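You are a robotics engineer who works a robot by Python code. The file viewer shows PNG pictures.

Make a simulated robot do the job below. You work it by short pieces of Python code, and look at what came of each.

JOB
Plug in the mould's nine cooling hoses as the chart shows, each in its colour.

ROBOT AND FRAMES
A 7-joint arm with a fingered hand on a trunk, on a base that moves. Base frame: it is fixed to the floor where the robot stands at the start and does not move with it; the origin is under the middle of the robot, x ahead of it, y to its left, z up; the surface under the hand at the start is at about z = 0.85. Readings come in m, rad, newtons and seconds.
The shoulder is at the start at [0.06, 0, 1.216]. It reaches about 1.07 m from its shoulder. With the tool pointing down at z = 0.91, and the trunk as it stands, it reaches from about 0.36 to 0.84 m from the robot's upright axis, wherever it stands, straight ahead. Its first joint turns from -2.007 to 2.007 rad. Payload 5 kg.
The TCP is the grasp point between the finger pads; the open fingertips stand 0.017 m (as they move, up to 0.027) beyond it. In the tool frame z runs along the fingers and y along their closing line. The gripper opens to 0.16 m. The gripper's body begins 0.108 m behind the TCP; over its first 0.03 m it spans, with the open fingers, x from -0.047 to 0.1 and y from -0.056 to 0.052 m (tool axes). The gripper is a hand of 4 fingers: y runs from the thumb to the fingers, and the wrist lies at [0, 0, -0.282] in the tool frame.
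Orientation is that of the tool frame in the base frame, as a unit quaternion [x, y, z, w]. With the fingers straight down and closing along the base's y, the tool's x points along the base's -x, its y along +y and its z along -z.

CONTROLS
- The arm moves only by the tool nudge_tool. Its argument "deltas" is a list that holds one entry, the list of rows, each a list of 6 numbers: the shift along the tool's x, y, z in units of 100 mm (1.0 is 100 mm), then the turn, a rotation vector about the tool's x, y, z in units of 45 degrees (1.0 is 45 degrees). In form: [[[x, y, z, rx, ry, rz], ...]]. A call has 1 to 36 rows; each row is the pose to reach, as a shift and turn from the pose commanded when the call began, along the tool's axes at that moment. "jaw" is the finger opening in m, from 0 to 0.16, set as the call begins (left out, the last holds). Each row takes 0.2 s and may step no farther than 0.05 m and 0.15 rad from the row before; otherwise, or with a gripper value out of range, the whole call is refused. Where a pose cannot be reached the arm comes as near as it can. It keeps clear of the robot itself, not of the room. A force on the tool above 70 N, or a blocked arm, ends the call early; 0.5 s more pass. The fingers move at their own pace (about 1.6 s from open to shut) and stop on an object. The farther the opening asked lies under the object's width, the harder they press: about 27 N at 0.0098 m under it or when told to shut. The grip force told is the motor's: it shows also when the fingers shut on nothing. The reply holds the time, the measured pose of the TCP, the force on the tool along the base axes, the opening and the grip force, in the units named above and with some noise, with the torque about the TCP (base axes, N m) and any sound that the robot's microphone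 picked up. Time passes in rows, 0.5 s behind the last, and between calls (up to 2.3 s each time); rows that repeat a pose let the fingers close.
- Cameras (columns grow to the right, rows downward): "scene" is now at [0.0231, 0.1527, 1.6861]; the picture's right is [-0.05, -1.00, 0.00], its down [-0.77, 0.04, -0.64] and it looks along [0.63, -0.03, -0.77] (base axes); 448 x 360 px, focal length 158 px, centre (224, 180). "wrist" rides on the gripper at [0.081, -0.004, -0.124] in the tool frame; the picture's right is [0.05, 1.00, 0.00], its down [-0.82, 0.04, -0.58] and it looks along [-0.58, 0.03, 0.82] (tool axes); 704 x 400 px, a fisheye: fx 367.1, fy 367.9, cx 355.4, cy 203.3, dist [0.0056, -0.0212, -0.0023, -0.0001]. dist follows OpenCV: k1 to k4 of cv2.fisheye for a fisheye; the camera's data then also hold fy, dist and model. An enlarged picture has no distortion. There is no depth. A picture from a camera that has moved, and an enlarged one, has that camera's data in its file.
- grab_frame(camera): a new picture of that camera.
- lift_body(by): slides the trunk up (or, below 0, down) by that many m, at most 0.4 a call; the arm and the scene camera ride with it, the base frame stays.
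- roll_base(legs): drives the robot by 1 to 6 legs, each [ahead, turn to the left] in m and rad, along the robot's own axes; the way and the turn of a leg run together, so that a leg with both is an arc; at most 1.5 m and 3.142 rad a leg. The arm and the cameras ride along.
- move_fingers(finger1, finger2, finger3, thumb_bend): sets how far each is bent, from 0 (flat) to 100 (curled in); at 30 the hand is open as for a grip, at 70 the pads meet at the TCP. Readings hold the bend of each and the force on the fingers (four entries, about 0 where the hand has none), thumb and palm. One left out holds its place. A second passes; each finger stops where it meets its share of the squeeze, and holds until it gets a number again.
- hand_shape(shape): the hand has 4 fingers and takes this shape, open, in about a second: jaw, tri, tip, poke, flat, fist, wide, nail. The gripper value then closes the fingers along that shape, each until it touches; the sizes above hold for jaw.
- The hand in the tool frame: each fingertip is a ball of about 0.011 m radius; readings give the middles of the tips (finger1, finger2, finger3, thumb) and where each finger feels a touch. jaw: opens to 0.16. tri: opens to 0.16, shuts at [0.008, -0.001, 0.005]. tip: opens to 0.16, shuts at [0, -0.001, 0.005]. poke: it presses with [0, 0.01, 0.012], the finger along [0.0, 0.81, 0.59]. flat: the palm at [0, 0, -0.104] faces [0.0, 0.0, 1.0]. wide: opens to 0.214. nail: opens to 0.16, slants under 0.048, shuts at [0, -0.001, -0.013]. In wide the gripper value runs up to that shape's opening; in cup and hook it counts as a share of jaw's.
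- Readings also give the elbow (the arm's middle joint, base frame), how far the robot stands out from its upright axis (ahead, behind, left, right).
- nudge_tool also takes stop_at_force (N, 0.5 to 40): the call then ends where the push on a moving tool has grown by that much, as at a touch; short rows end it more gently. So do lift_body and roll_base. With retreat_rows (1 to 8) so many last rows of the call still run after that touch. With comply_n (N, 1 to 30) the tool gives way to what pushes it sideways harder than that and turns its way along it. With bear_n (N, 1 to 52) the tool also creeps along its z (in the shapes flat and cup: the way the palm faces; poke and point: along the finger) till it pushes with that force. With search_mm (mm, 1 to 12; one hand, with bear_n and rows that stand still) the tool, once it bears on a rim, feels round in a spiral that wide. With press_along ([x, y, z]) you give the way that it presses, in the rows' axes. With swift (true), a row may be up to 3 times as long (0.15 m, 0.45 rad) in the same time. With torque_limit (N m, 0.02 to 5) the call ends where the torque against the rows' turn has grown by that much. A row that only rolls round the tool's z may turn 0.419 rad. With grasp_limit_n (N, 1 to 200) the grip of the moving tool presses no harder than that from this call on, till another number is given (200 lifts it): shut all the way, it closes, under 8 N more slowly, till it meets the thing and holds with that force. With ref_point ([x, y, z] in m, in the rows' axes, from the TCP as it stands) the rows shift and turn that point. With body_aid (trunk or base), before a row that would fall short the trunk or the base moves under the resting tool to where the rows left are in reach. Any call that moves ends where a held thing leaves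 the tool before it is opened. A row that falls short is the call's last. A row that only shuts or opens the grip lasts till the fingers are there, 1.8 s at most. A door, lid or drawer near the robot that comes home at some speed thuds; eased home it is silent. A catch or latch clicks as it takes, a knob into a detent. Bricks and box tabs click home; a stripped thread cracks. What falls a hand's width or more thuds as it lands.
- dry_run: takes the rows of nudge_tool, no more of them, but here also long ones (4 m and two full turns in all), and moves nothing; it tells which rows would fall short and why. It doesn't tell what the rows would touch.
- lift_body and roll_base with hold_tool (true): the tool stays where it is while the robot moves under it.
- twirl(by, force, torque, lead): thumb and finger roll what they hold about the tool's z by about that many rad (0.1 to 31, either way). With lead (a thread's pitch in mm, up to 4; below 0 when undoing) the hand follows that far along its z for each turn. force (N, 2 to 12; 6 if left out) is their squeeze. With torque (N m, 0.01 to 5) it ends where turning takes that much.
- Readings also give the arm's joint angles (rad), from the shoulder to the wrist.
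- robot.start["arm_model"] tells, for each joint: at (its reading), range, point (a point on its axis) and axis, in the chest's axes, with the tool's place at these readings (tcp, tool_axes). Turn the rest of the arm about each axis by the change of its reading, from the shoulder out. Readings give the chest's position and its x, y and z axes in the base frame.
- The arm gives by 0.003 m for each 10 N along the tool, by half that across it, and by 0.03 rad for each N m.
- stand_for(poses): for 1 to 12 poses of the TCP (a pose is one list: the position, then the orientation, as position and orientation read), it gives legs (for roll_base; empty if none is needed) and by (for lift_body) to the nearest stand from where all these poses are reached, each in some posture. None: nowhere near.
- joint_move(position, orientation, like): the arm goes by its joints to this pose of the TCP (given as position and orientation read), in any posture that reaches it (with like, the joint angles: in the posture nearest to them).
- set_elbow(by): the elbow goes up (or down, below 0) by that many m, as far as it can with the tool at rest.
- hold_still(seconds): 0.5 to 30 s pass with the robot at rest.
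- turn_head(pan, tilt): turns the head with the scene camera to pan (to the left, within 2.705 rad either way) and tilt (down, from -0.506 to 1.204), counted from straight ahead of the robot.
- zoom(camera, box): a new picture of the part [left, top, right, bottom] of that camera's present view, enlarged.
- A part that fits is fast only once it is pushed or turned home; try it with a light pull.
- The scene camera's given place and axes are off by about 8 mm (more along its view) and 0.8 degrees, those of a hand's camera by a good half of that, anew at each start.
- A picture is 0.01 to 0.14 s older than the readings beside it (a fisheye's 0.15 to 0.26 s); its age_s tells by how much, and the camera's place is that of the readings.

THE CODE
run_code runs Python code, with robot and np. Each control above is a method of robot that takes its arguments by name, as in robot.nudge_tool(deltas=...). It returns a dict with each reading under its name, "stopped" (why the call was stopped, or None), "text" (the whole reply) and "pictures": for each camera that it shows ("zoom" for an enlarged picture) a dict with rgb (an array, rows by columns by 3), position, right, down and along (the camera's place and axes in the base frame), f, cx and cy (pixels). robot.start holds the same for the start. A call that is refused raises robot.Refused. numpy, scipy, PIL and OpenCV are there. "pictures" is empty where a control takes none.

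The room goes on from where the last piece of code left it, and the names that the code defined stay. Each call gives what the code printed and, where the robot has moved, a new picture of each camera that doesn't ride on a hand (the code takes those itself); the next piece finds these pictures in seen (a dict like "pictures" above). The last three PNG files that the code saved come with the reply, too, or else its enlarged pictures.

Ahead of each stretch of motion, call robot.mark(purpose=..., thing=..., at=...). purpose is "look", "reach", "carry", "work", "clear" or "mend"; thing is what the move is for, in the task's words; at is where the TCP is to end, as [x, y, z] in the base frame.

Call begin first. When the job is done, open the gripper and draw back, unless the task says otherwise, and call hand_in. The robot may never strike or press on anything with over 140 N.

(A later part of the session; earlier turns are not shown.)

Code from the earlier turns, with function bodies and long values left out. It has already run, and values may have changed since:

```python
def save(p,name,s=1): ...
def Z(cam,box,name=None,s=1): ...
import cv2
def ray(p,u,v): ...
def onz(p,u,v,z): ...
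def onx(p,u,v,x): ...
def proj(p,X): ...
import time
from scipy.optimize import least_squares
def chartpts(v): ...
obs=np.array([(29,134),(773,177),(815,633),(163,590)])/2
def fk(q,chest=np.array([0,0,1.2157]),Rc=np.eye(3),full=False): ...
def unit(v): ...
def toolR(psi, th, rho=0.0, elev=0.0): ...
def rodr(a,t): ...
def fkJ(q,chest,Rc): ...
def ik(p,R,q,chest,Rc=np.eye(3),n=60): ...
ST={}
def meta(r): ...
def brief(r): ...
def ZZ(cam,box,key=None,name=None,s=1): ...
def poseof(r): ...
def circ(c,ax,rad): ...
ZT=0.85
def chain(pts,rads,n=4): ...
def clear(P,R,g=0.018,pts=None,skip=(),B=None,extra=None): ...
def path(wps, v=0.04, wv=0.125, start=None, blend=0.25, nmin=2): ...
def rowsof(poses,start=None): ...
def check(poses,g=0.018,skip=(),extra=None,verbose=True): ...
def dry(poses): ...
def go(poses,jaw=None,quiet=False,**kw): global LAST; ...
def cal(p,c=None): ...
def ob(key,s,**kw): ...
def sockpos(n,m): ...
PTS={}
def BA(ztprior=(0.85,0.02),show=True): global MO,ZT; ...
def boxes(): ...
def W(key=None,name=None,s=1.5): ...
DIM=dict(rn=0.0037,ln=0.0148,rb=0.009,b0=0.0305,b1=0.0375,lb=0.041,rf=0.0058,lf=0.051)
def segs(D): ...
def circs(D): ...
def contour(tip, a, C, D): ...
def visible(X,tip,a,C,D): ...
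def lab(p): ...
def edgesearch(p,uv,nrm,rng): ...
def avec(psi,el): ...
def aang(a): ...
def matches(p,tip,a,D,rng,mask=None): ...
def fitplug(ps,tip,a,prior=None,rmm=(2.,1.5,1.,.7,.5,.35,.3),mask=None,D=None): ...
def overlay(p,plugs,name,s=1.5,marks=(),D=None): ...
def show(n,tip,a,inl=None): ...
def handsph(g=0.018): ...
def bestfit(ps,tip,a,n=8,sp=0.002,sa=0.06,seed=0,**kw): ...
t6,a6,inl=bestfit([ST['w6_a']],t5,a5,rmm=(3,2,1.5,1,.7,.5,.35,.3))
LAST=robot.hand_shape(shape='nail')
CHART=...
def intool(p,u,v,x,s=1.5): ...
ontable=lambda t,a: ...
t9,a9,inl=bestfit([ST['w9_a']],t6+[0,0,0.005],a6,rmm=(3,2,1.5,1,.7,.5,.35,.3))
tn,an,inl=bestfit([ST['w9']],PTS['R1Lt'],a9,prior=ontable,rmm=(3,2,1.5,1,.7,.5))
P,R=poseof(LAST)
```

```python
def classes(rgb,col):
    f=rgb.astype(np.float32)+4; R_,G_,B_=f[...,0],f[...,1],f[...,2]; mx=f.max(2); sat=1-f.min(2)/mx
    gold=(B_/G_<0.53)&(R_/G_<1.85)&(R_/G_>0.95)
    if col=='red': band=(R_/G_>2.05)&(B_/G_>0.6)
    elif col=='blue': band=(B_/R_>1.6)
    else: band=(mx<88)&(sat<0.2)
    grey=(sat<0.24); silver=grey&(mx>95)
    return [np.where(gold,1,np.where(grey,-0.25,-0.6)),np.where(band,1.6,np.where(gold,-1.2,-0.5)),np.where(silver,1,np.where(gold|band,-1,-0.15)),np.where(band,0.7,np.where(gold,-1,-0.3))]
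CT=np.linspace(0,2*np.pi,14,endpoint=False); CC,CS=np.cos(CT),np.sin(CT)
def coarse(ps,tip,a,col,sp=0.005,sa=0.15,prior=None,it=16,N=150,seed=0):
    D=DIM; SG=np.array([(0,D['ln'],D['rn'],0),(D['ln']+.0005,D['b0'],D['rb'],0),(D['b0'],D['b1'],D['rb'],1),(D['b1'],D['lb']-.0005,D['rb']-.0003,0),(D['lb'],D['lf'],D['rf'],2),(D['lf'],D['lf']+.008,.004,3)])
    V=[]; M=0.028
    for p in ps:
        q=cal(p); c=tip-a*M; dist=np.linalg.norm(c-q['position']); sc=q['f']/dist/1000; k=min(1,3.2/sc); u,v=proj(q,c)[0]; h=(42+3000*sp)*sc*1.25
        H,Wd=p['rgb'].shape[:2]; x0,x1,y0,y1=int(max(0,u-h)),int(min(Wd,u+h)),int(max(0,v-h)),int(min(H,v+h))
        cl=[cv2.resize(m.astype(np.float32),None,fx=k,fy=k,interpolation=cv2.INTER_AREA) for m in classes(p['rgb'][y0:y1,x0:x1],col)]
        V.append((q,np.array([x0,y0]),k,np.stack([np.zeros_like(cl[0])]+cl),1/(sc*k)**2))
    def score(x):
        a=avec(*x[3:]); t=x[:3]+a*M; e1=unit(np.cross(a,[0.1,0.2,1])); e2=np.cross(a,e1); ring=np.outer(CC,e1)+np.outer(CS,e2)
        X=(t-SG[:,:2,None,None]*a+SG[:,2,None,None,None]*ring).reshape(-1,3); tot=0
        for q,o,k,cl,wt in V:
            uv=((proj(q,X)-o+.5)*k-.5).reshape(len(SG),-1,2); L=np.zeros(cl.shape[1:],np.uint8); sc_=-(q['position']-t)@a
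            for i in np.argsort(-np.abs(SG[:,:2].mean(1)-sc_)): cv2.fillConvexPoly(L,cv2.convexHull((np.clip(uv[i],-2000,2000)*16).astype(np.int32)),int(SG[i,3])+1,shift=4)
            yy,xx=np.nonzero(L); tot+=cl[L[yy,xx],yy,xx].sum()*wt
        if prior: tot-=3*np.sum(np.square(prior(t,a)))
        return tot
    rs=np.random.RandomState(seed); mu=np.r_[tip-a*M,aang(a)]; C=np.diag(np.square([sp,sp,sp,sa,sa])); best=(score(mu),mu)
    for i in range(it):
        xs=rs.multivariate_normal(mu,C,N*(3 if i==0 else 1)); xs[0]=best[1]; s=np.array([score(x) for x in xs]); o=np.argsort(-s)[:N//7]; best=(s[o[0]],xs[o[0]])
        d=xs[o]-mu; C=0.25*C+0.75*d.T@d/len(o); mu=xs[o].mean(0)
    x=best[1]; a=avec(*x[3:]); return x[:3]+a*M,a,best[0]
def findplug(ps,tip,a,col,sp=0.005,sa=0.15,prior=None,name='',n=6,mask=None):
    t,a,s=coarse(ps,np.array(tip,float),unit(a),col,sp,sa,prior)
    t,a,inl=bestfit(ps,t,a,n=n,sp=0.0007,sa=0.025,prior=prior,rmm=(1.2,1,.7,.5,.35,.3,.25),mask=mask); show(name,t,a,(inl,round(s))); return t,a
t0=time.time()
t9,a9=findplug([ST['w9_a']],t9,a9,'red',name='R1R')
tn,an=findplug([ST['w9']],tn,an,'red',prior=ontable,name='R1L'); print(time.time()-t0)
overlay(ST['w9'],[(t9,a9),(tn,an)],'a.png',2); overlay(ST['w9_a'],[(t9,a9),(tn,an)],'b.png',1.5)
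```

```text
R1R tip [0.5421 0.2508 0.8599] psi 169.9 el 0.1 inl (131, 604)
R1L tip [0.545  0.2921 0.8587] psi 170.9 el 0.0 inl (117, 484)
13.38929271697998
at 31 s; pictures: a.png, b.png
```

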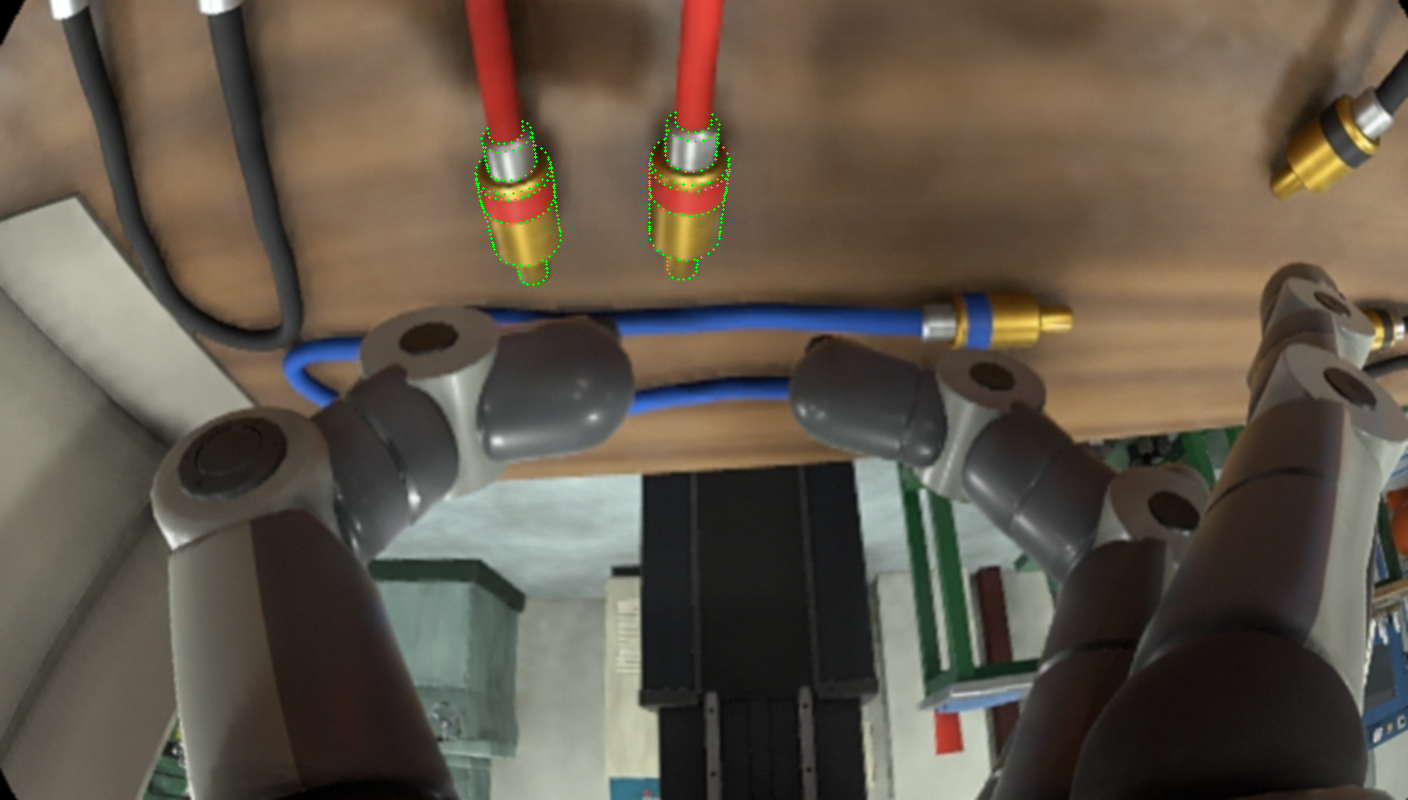

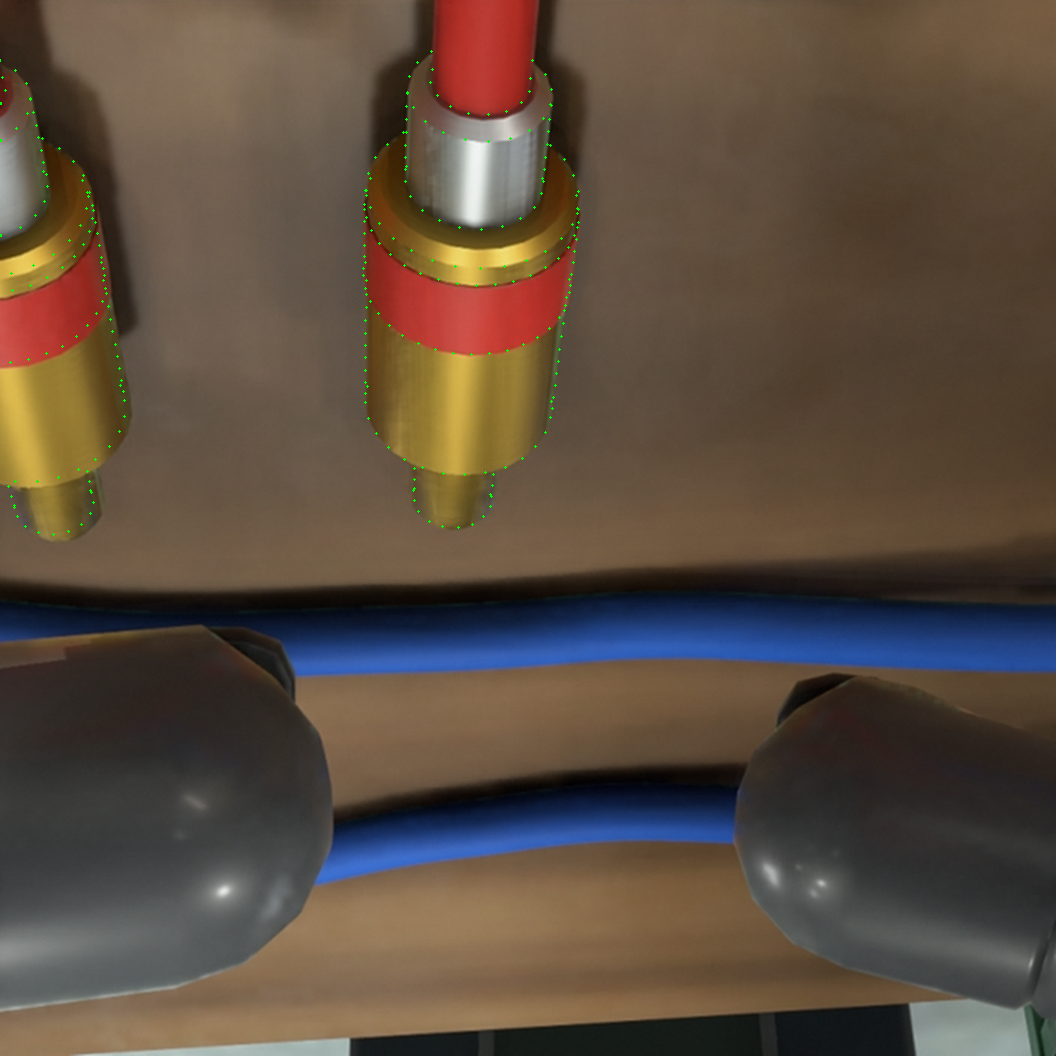

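```python
P,R=poseof(LAST)
go(path([(P+R[:,1]*0.03+[0,0,0.002],toolR(170,66,2))],v=0.02,wv=0.06),jaw=0.09); print(LAST['fingertips'],LAST['bend'])
W('w10','b.png'); ZZ('scene',[226,168,276,208],'s10','c.png',2)
```

```text
t 32.3 pos [0.5707, 0.2101, 0.911] F [-0.4, -0.6, -0.9] T [0.01, 0.01, -0.05] gap 0.0898 gf 0.1 q [0.124, 0.813, 0.03, 1.663, -0.377, 1.274, 1.321] stopped None
  > joints allow a turn about the tool's z of: [3.491, -4.712]
  err mm [ 0.7 -1.1 -0.8] deg 0.38
[[0.0303, 0.1255, -0.0153], [0.0003, 0.0553, 0.0061], [-0.0298, 0.1207, -0.0109], [-0.0008, -0.0577, 0.0039]] [1.0, 48.0, 4.0, 48.0]
at 32 s; pictures: scene, b.png, c.png
```

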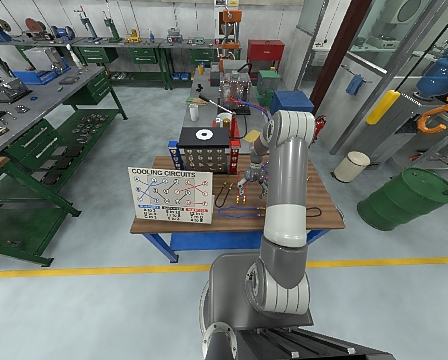

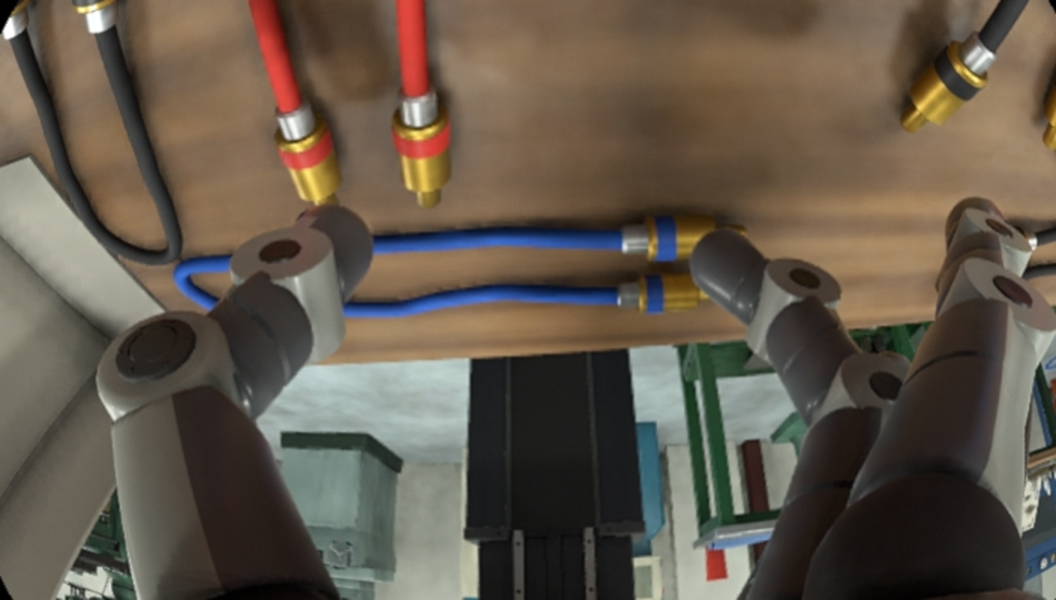

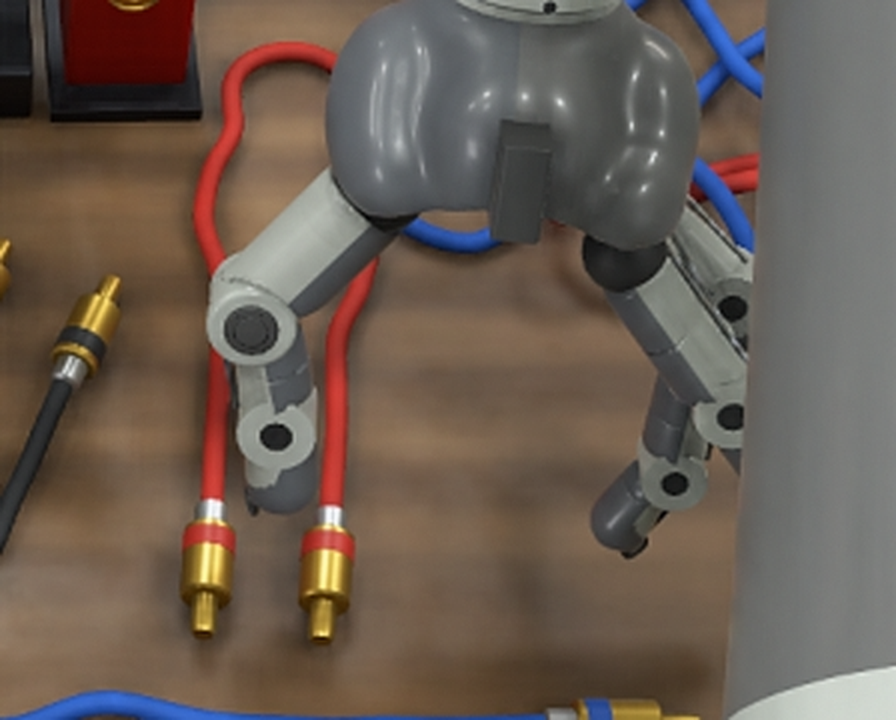

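```python
robot.mark(purpose='reach',thing='red hose plug',at=[0.572,0.245,0.85])
NP=np.array([0,-0.001,-0.013])
Rg=toolR(170,72,1.5); gp=t9-a9*0.035; gp[2]=0.862; G=gp-Rg@NP; ey=unit(Rg[:,1]*[1,1,0])
def at(off,z): X=G+ey*off; X[2]=z; return X
go(path([(at(0.0355,0.8735),Rg)],v=0.02,wv=0.06))
def tipsw():
    P,R=poseof(LAST); print(LAST['fingertips'],LAST['finger forces'],'z',[round(float((P+R@np.array(f))[2]),4) for f in LAST['fingertips']])
tipsw()
go([(at(0.02,0.8735),Rg)]*2,jaw=0.062); tipsw()
W('w11','b.png'); ZZ('scene',[226,168,276,208],'s11','c.png',2)
```

```text
t 33.6 pos [0.5668, 0.2104, 0.8736] F [0.0, 0.3, 0.1] T [-0.01, 0.01, 0.02] gap 0.0899 gf 0.1 q [0.122, 0.819, 0.028, 1.759, -0.305, 1.037, 1.4] stopped None
  > joints allow a turn about the tool's z of: [3.142, -4.887]
  err mm [0.6 1.3 0.1] deg 0.39
[[0.0303, 0.1255, -0.0153], [0.0003, 0.0553, 0.0061], [-0.0302, 0.1216, -0.0118], [-0.0008, -0.0577, 0.0039]] [0.0, 0.1, 0.0, 0.0, 0.0, 0.1] z [0.8821, 0.8693, 0.8977, 0.8685]
t 34.5 pos [0.569, 0.2228, 0.8729] F [0.2, 0.1, 0.2] T [-0.01, 0.04, 0.0] gap 0.064 gf 2.6 q [0.103, 0.817, 0.031, 1.765, -0.291, 1.023, 1.429] stopped None
  > joints allow a turn about the tool's z of: [3.142, -4.887]
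  err mm [ 0.1 -1.6 -0.6] deg 0.46
[[0.0302, 0.1189, -0.0109], [-0.0003, 0.0223, -0.0031], [-0.0298, 0.1176, -0.0075], [-0.0003, -0.0337, -0.0013]] [0.0, 0.1, 0.1, 0.0, 0.1, 0.0] z [0.8772, 0.8765, 0.8923, 0.8733]
at 35 s; pictures: scene, b.png, c.png
```

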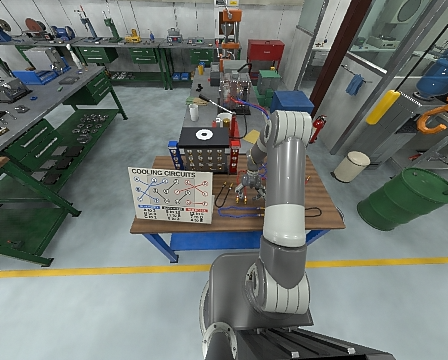

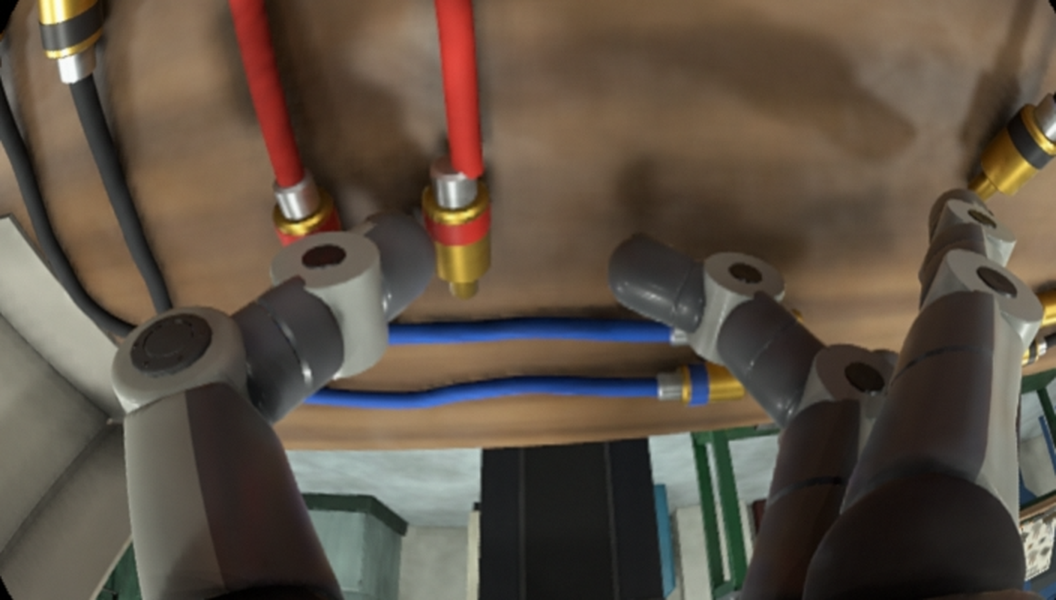

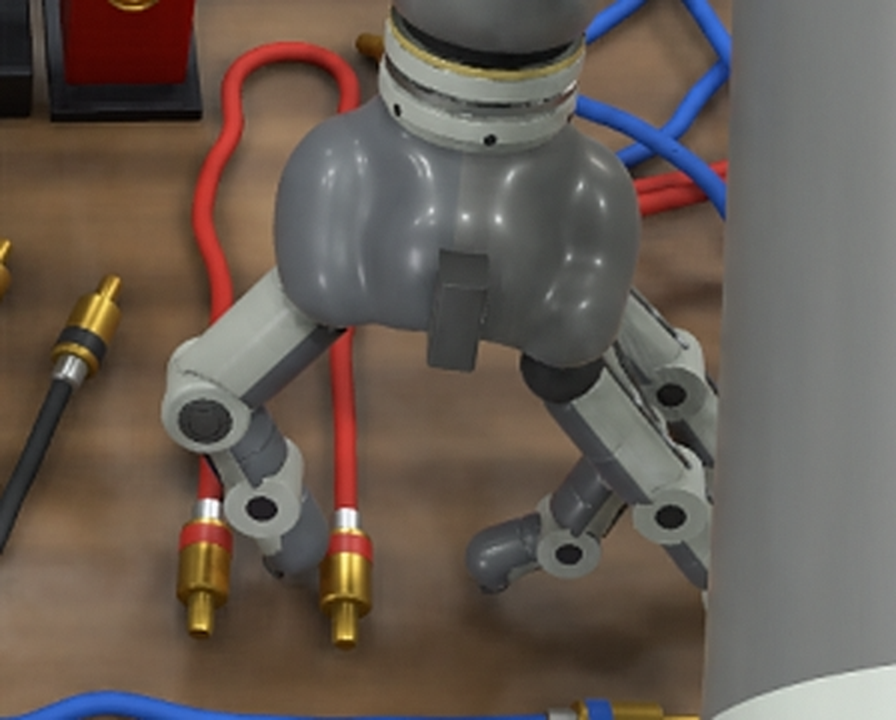

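```python
W('w12','b.png'); ZZ('scene',[226,168,276,208],'s12','c.png',2)
for n,(u,v,x) in dict(fDIP=(745,272,.0105),tDIP=(323,256,.012),fapex=(610,272,0),tapex=(437,250,0)).items(): print(n,intool(ST['w11'],u,v,x))
print(ST['w12']['age_s'],ST['w12']['position'],ST['w11']['position'])
```

```text
fDIP [ 0.0105  0.0515 -0.0168]
tDIP [ 0.012  -0.0492 -0.0212]
fapex [ 0.      0.0203 -0.0034]
tapex [ 0.     -0.0263  0.0039]
0.187 [0.6833 0.208  0.9665] [0.6833 0.2083 0.9664]
at 35 s; pictures: b.png, c.png
```

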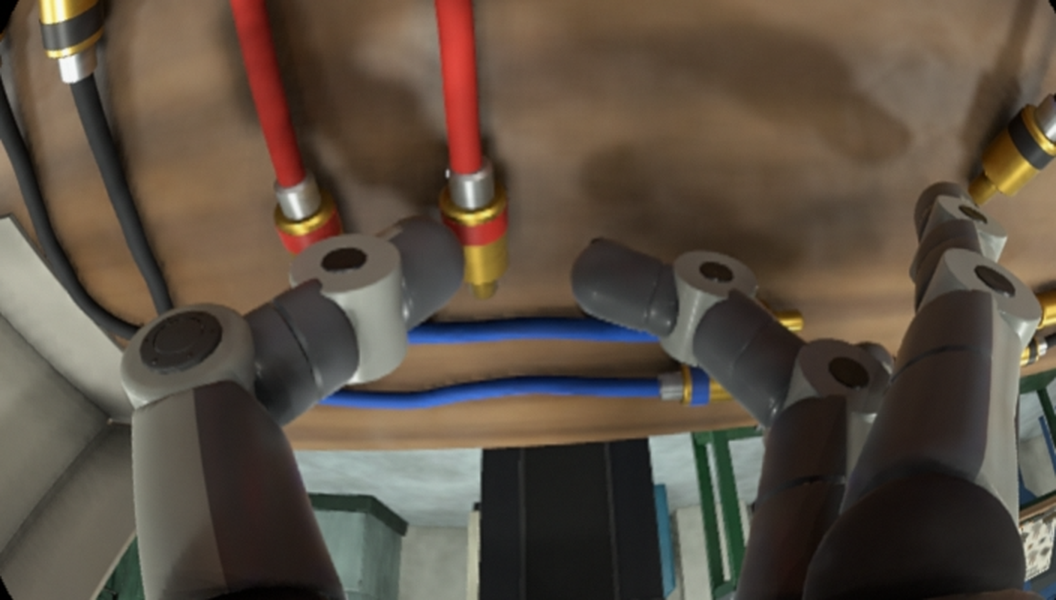

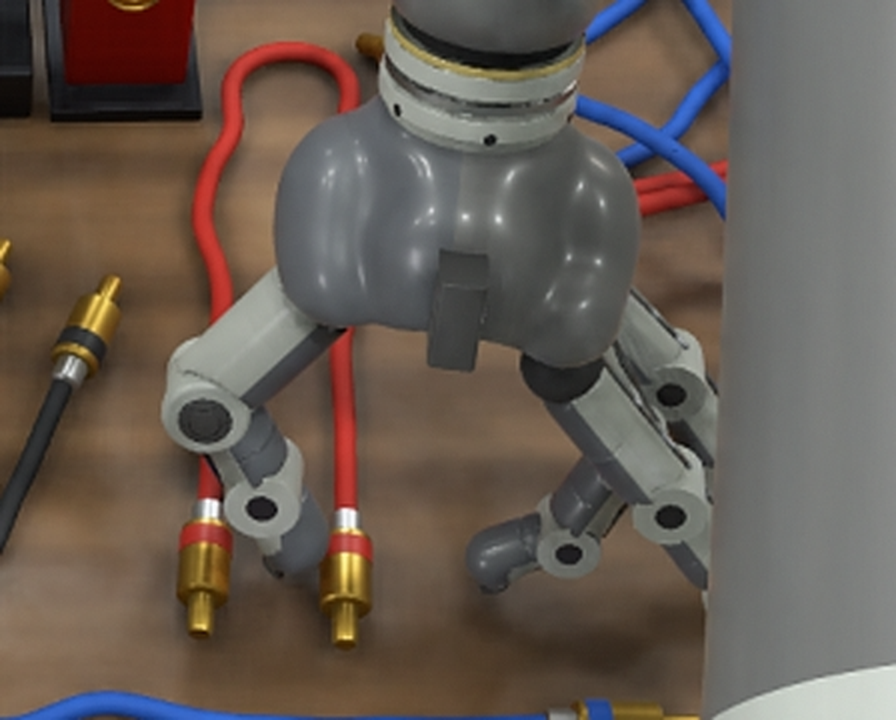

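```python
go([(at(0.016,0.867),Rg),(at(0.008,0.866),Rg),(at(0.0,0.866),Rg),(at(-0.002,0.866),Rg)]); tipsw()
W('w13','b.png'); ZZ('scene',[226,168,276,208],'s13','c.png',2)
```

```text
t 36.1 pos [0.572, 0.247, 0.8674] F [-0.1, -0.3, 0.2] T [0.04, -0.02, 0.02] gap 0.0614 gf 0.1 q [0.08, 0.834, 0.061, 1.754, -0.304, 1.014, 1.48] stopped None
  > touch: [-, -, -, [0.0023, -0.0563, 0.0]]
  > joints allow a turn about the tool's z of: [2.967, -4.887]
  err mm [-0.7  0.9  1.4] deg 0.03
[[0.0302, 0.1247, -0.0147], [-0.0012, 0.0418, -0.0015], [-0.0307, 0.1241, -0.015], [-0.0005, -0.0428, -0.0035]] [0.0, 0.0, 0.0, 0.0, 0.5, 0.0] z [0.8752, 0.8703, 0.8943, 0.8698]
at 37 s; pictures: scene, b.png, c.png
```

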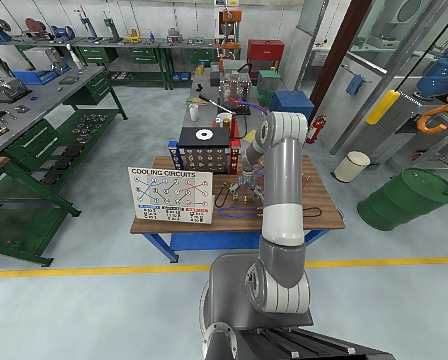

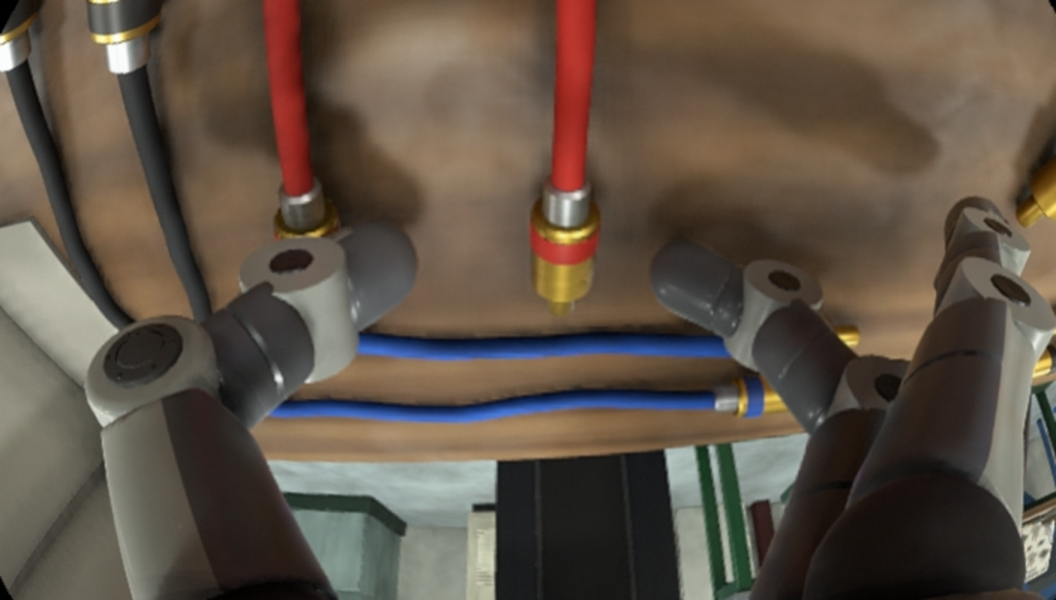

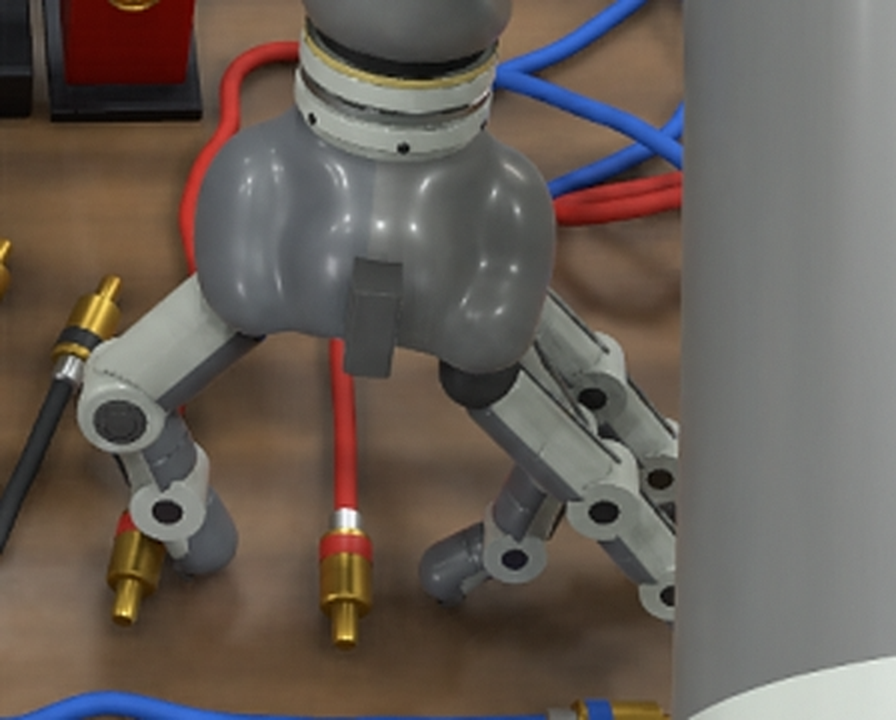

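```python
ZZ('wrist',[310,100,440,230],'w13_a')
t,a=findplug([ST['w13_a']],t9+ey*0.008,a9,'red',name='R1R')
psi=np.degrees(aang(a)[0]); Rg=toolR(psi,72,2.5); gp=t-a*0.035; gp[2]=0.862; G=gp-Rg@NP; ey=unit(Rg[:,1]*[1,1,0])
go([(at(-0.004,0.867),Rg),(at(0,0.867),Rg),(at(0,0.866),Rg),(at(0,0.862),Rg),(at(0,0.858),Rg)],jaw=0.032); tipsw()
go([(at(0,0.858-0.003*i),Rg) for i in range(1,6)],stop_at_force=4); tipsw()
ZZ('wrist',[270,110,440,260],'w14_a','a.png',1.5); W('w14','b.png'); ZZ('scene',[226,168,276,208],'s14','c.png',2)
```

```text
R1R tip [0.5415 0.2429 0.8602] psi 173.0 el 0.1 inl (106, 542)
t 38.1 pos [0.5724, 0.2372, 0.8571] F [0.3, 0.2, 0.3] T [-0.05, 0.01, -0.04] gap 0.0323 gf 0.0 q [0.073, 0.853, 0.051, 1.747, -0.332, 1.002, 1.452] stopped None
  > joints allow a turn about the tool's z of: [2.967, -4.887]
  err mm [ 0.3 -0.5 -0.9] deg 0.25
[[0.0301, 0.123, -0.0135], [0.0005, 0.0261, -0.0125], [-0.0298, 0.1229, -0.013], [0.0009, -0.0292, -0.0145]] [0.0, 0.0, 0.0, 0.0, 0.1, 0.0] z [0.866, 0.87, 0.8839, 0.8694]
t 39.5 pos [0.572, 0.2394, 0.8516] F [0.1, -0.3, 1.0] T [-0.03, -0.05, 0.03] gap 0.0318 gf 0.1 q [0.07, 0.866, 0.047, 1.742, -0.328, 0.991, 1.457] stopped stopped in row 5: the force on the tool changed by as much as was asked; the commanded pose now lies on the row's line, as far along as the tool got
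  > touch: [[0.0323, 0.1219, -0.0045], -, -, [0.0081, -0.02, -0.0022]]
  > joints allow a turn about the tool's z of: [2.967, -4.887]
  > stopped in row 5: the force on the tool changed by as much as was asked; the commanded pose now lies on the row's line, as far along as the tool got
  err mm [-0.1  1.7  8.6] deg 0.36
[[0.0301, 0.123, -0.0135], [0.0005, 0.0261, -0.0125], [-0.0298, 0.1229, -0.013], [0.0003, -0.0281, -0.0138]] [0.4, 0.1, 0.1, 0.0, 1.1, 0.0] z [0.8608, 0.8645, 0.8785, 0.8634]
at 40 s; pictures: scene, a.png, b.png, c.png
```

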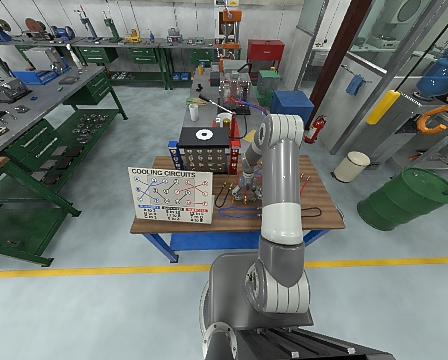

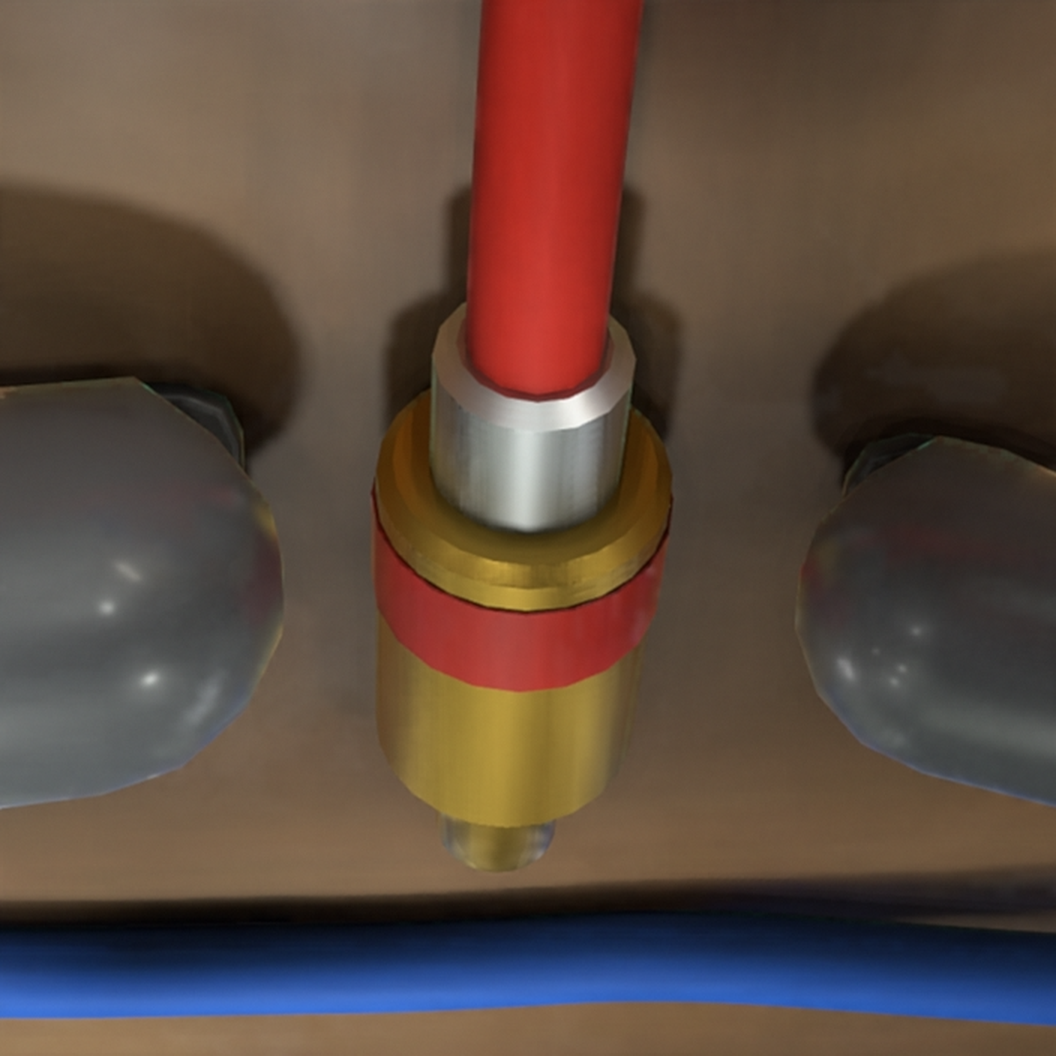

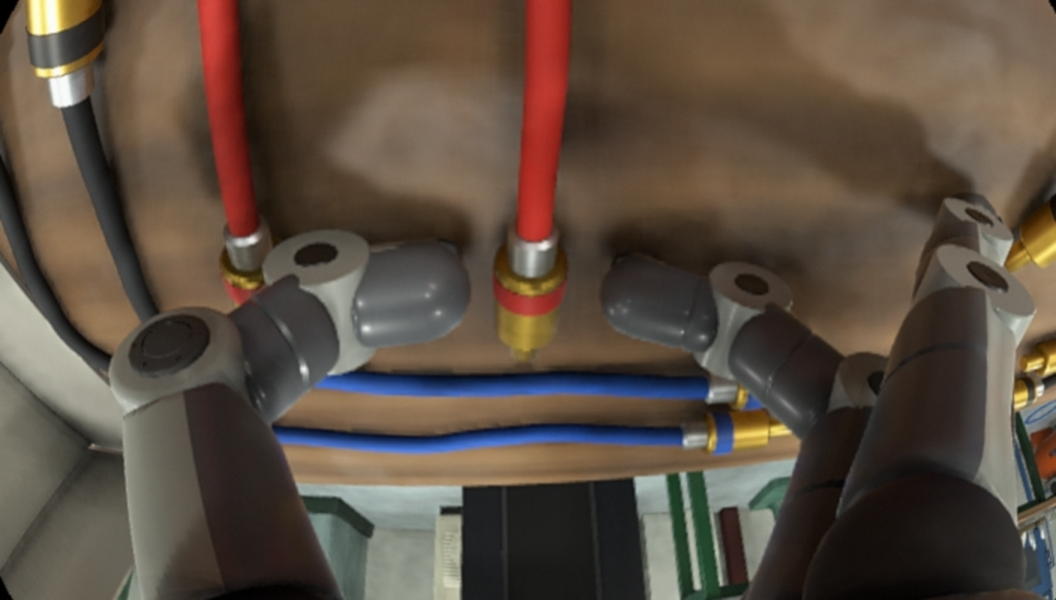

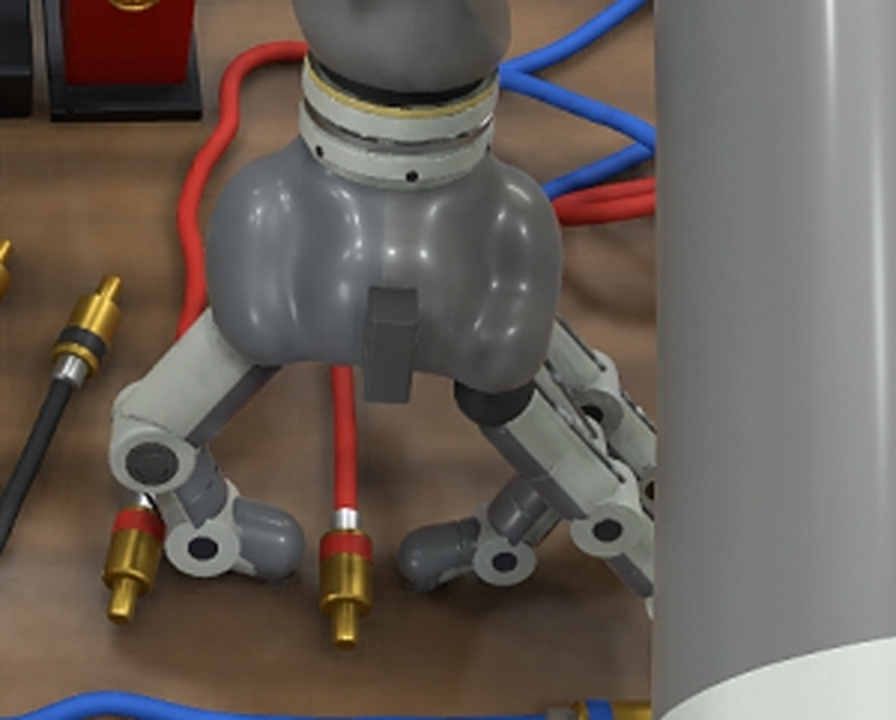

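```python
P,R=poseof(LAST)
r=go([(P,R)]*6,jaw=0.0,grasp_limit_n=7,bear_n=5); tipsw()
ZZ('wrist',[290,120,420,250],'w15_a','a.png',1.5); ZZ('scene',[226,168,276,208],'s15','c.png',2)
```

```text
t 42.4 pos [0.5713, 0.2368, 0.8528] F [-0.2, -1.7, 5.3] T [-0.68, -0.1, -0.09] gap 0.0113 gf 6.8 q [0.052, 0.867, 0.035, 1.738, -0.34, 1.0, 1.471] stopped None
  > mean force: [0.23, -2.0, 5.29]
  > touch: [[0.0326, 0.1171, -0.0009], [0.0015, 0.0063, -0.0109], -, [0.0009, -0.0099, -0.0108]]
  > joints allow a turn about the tool's z of: [2.967, -4.887]
  err mm [-0.7 -2.6  1.2] deg 1.09
[[0.0301, 0.1177, -0.0086], [0.0, 0.0141, -0.0122], [-0.0297, 0.1064, -0.0002], [0.0004, -0.0199, -0.0141]] [5.5, 5.6, 0.0, 0.1, 5.6, 0.0] z [0.8592, 0.8653, 0.8689, 0.8648]
at 42 s; pictures: scene, a.png, c.png
```

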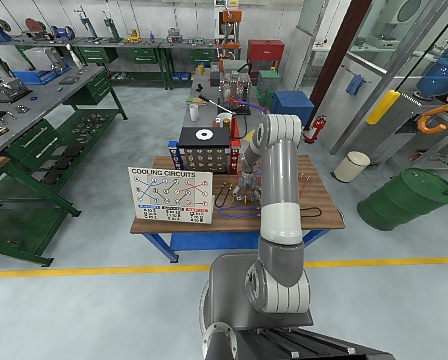

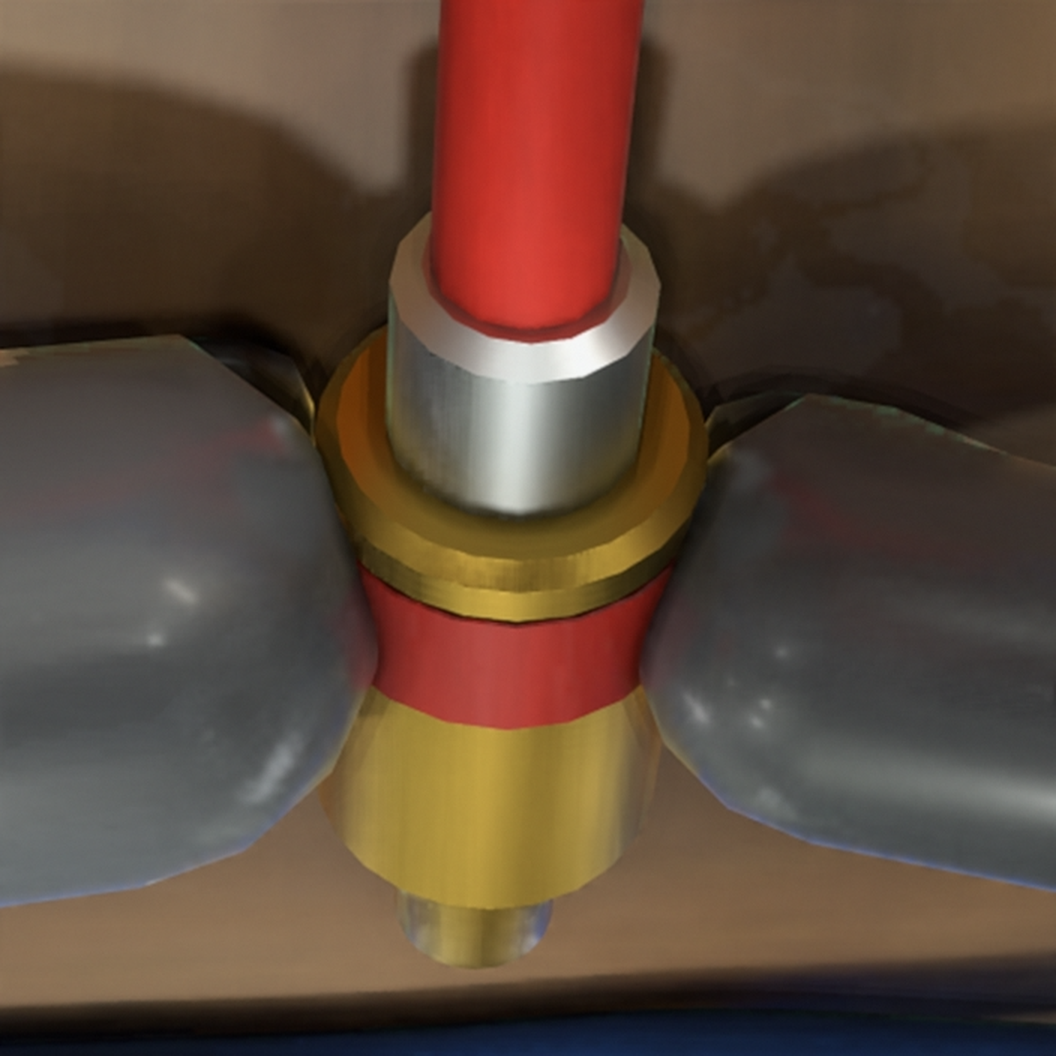

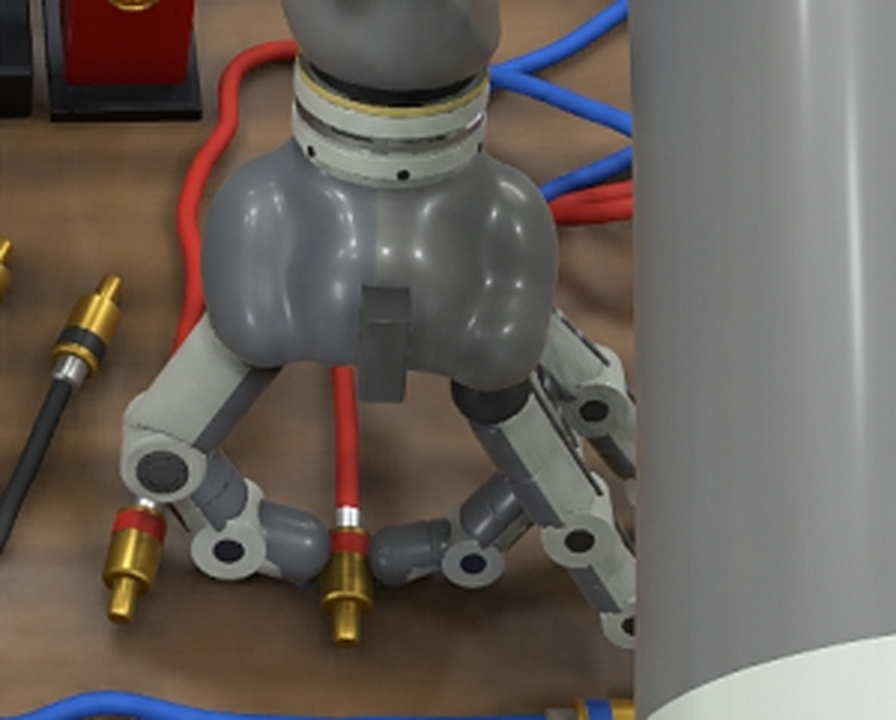

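```python
robot.mark(purpose='carry',thing='red hose plug',at=[0.571,0.237,0.893])
P,R=poseof(LAST)
r=go([(P+[0,0,z],R) for z in (0.004,0.01,0.018,0.026,0.034,0.04)]); tipsw()
W('w16','b.png'); ZZ('wrist',[290,120,420,250],'w16_a','a.png',1.5); ZZ('scene',[215,150,290,210],'s16','c.png',2)
```

```text
t 44.1 pos [0.572, 0.2384, 0.8872] F [0.2, 1.3, -0.2] T [-0.02, -0.02, -0.01] gap 0.0001 gf 0.1 q [0.066, 0.796, 0.042, 1.756, -0.34, 1.066, 1.424] stopped stopped in row 6: the held thing left the tool; the commanded pose is now the measured one
  > joints allow a turn about the tool's z of: [3.142, -4.887]
  > stopped in row 6: the held thing left the tool; the commanded pose is now the measured one
  err mm [ 0.7  1.6 -5.6] deg 1.22
[[0.0294, 0.1249, -0.0138], [-0.0001, 0.0079, -0.0112], [-0.0297, 0.1227, -0.0124], [-0.0003, -0.0133, -0.0139]] [0.1, 0.0, 0.0, 0.1, 0.1, 0.1] z [0.8965, 0.8982, 0.9135, 0.8999]
at 44 s; pictures: scene, b.png, a.png, c.png
```

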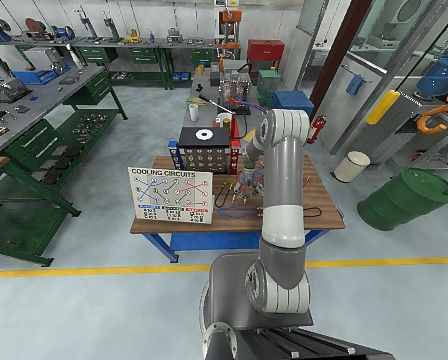

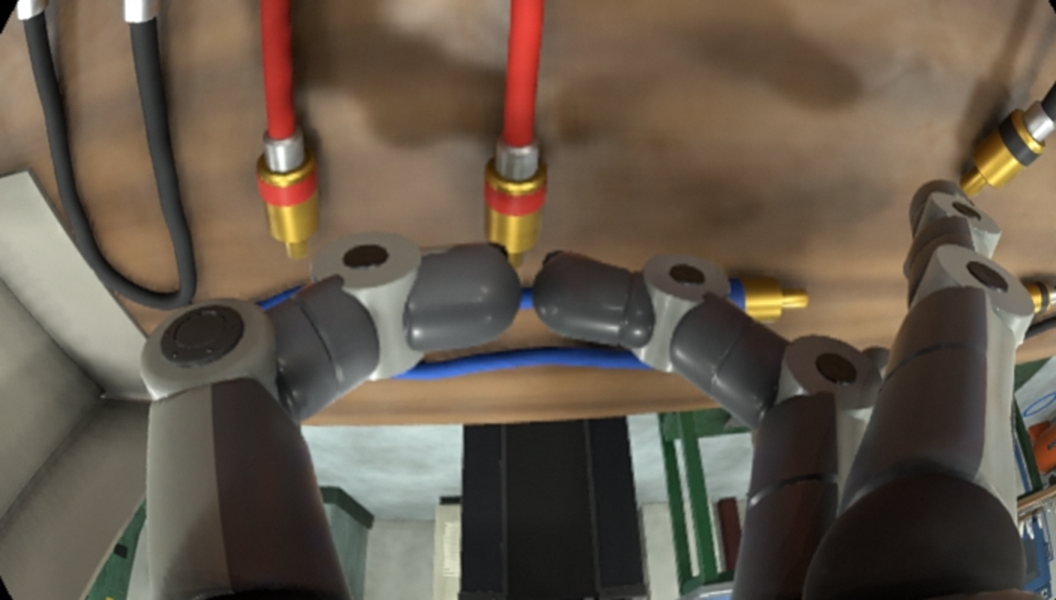

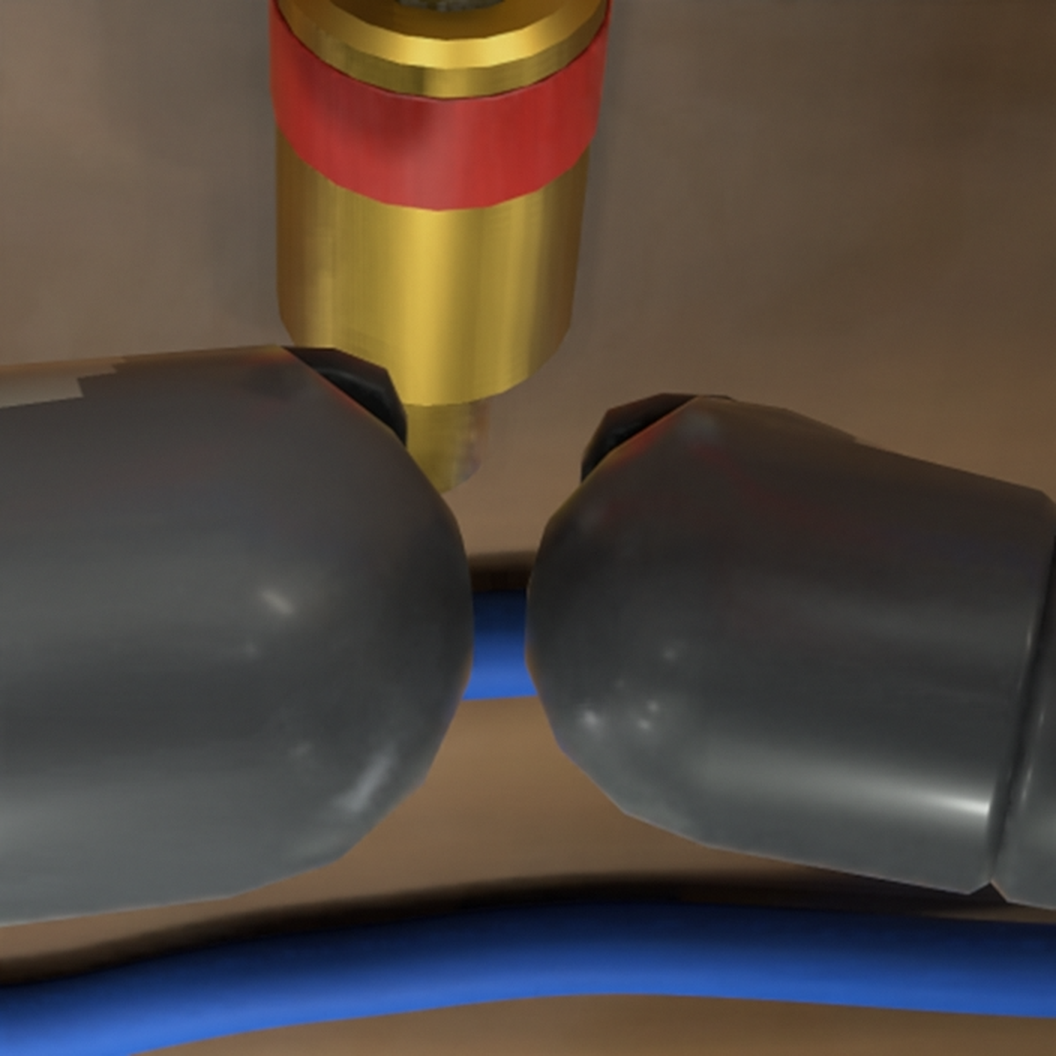

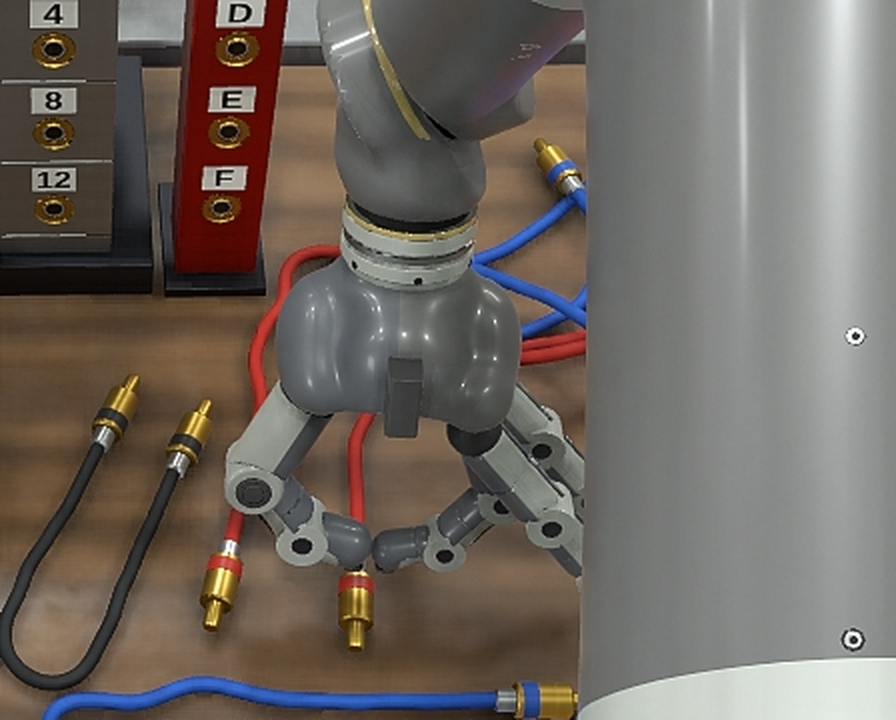

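```python
robot.mark(purpose='mend',thing='red hose plug',at=[0.572,0.238,0.887])
LAST=robot.move_fingers(finger3=100); brief(LAST); tipsw(); print(LAST['bend'],LAST['shape'])
W('w17','b.png'); ZZ('scene',[226,168,276,208],'s17','c.png',2)
```

```text
t 45.4 pos [0.5719, 0.2385, 0.8871] F [0.4, 0.1, -0.3] T [0.01, -0.02, 0.03] gap 0.1238 gf 0.1 q [0.066, 0.796, 0.042, 1.756, -0.339, 1.066, 1.424] stopped None
  > mean force: [-0.12, -0.1, 0.0]
[[0.0294, 0.1249, -0.0138], [0.0004, 0.0088, -0.0106], [-0.0299, 0.1057, -0.001], [-0.001, -0.0107, -0.0129]] [0.1, 0.0, 0.1, 0.0, 0.1, 0.0] z [0.8964, 0.8974, 0.9019, 0.8992]
[1.0, 75.0, 17.0, 84.0] fingers
at 45 s; pictures: scene, b.png, c.png
```

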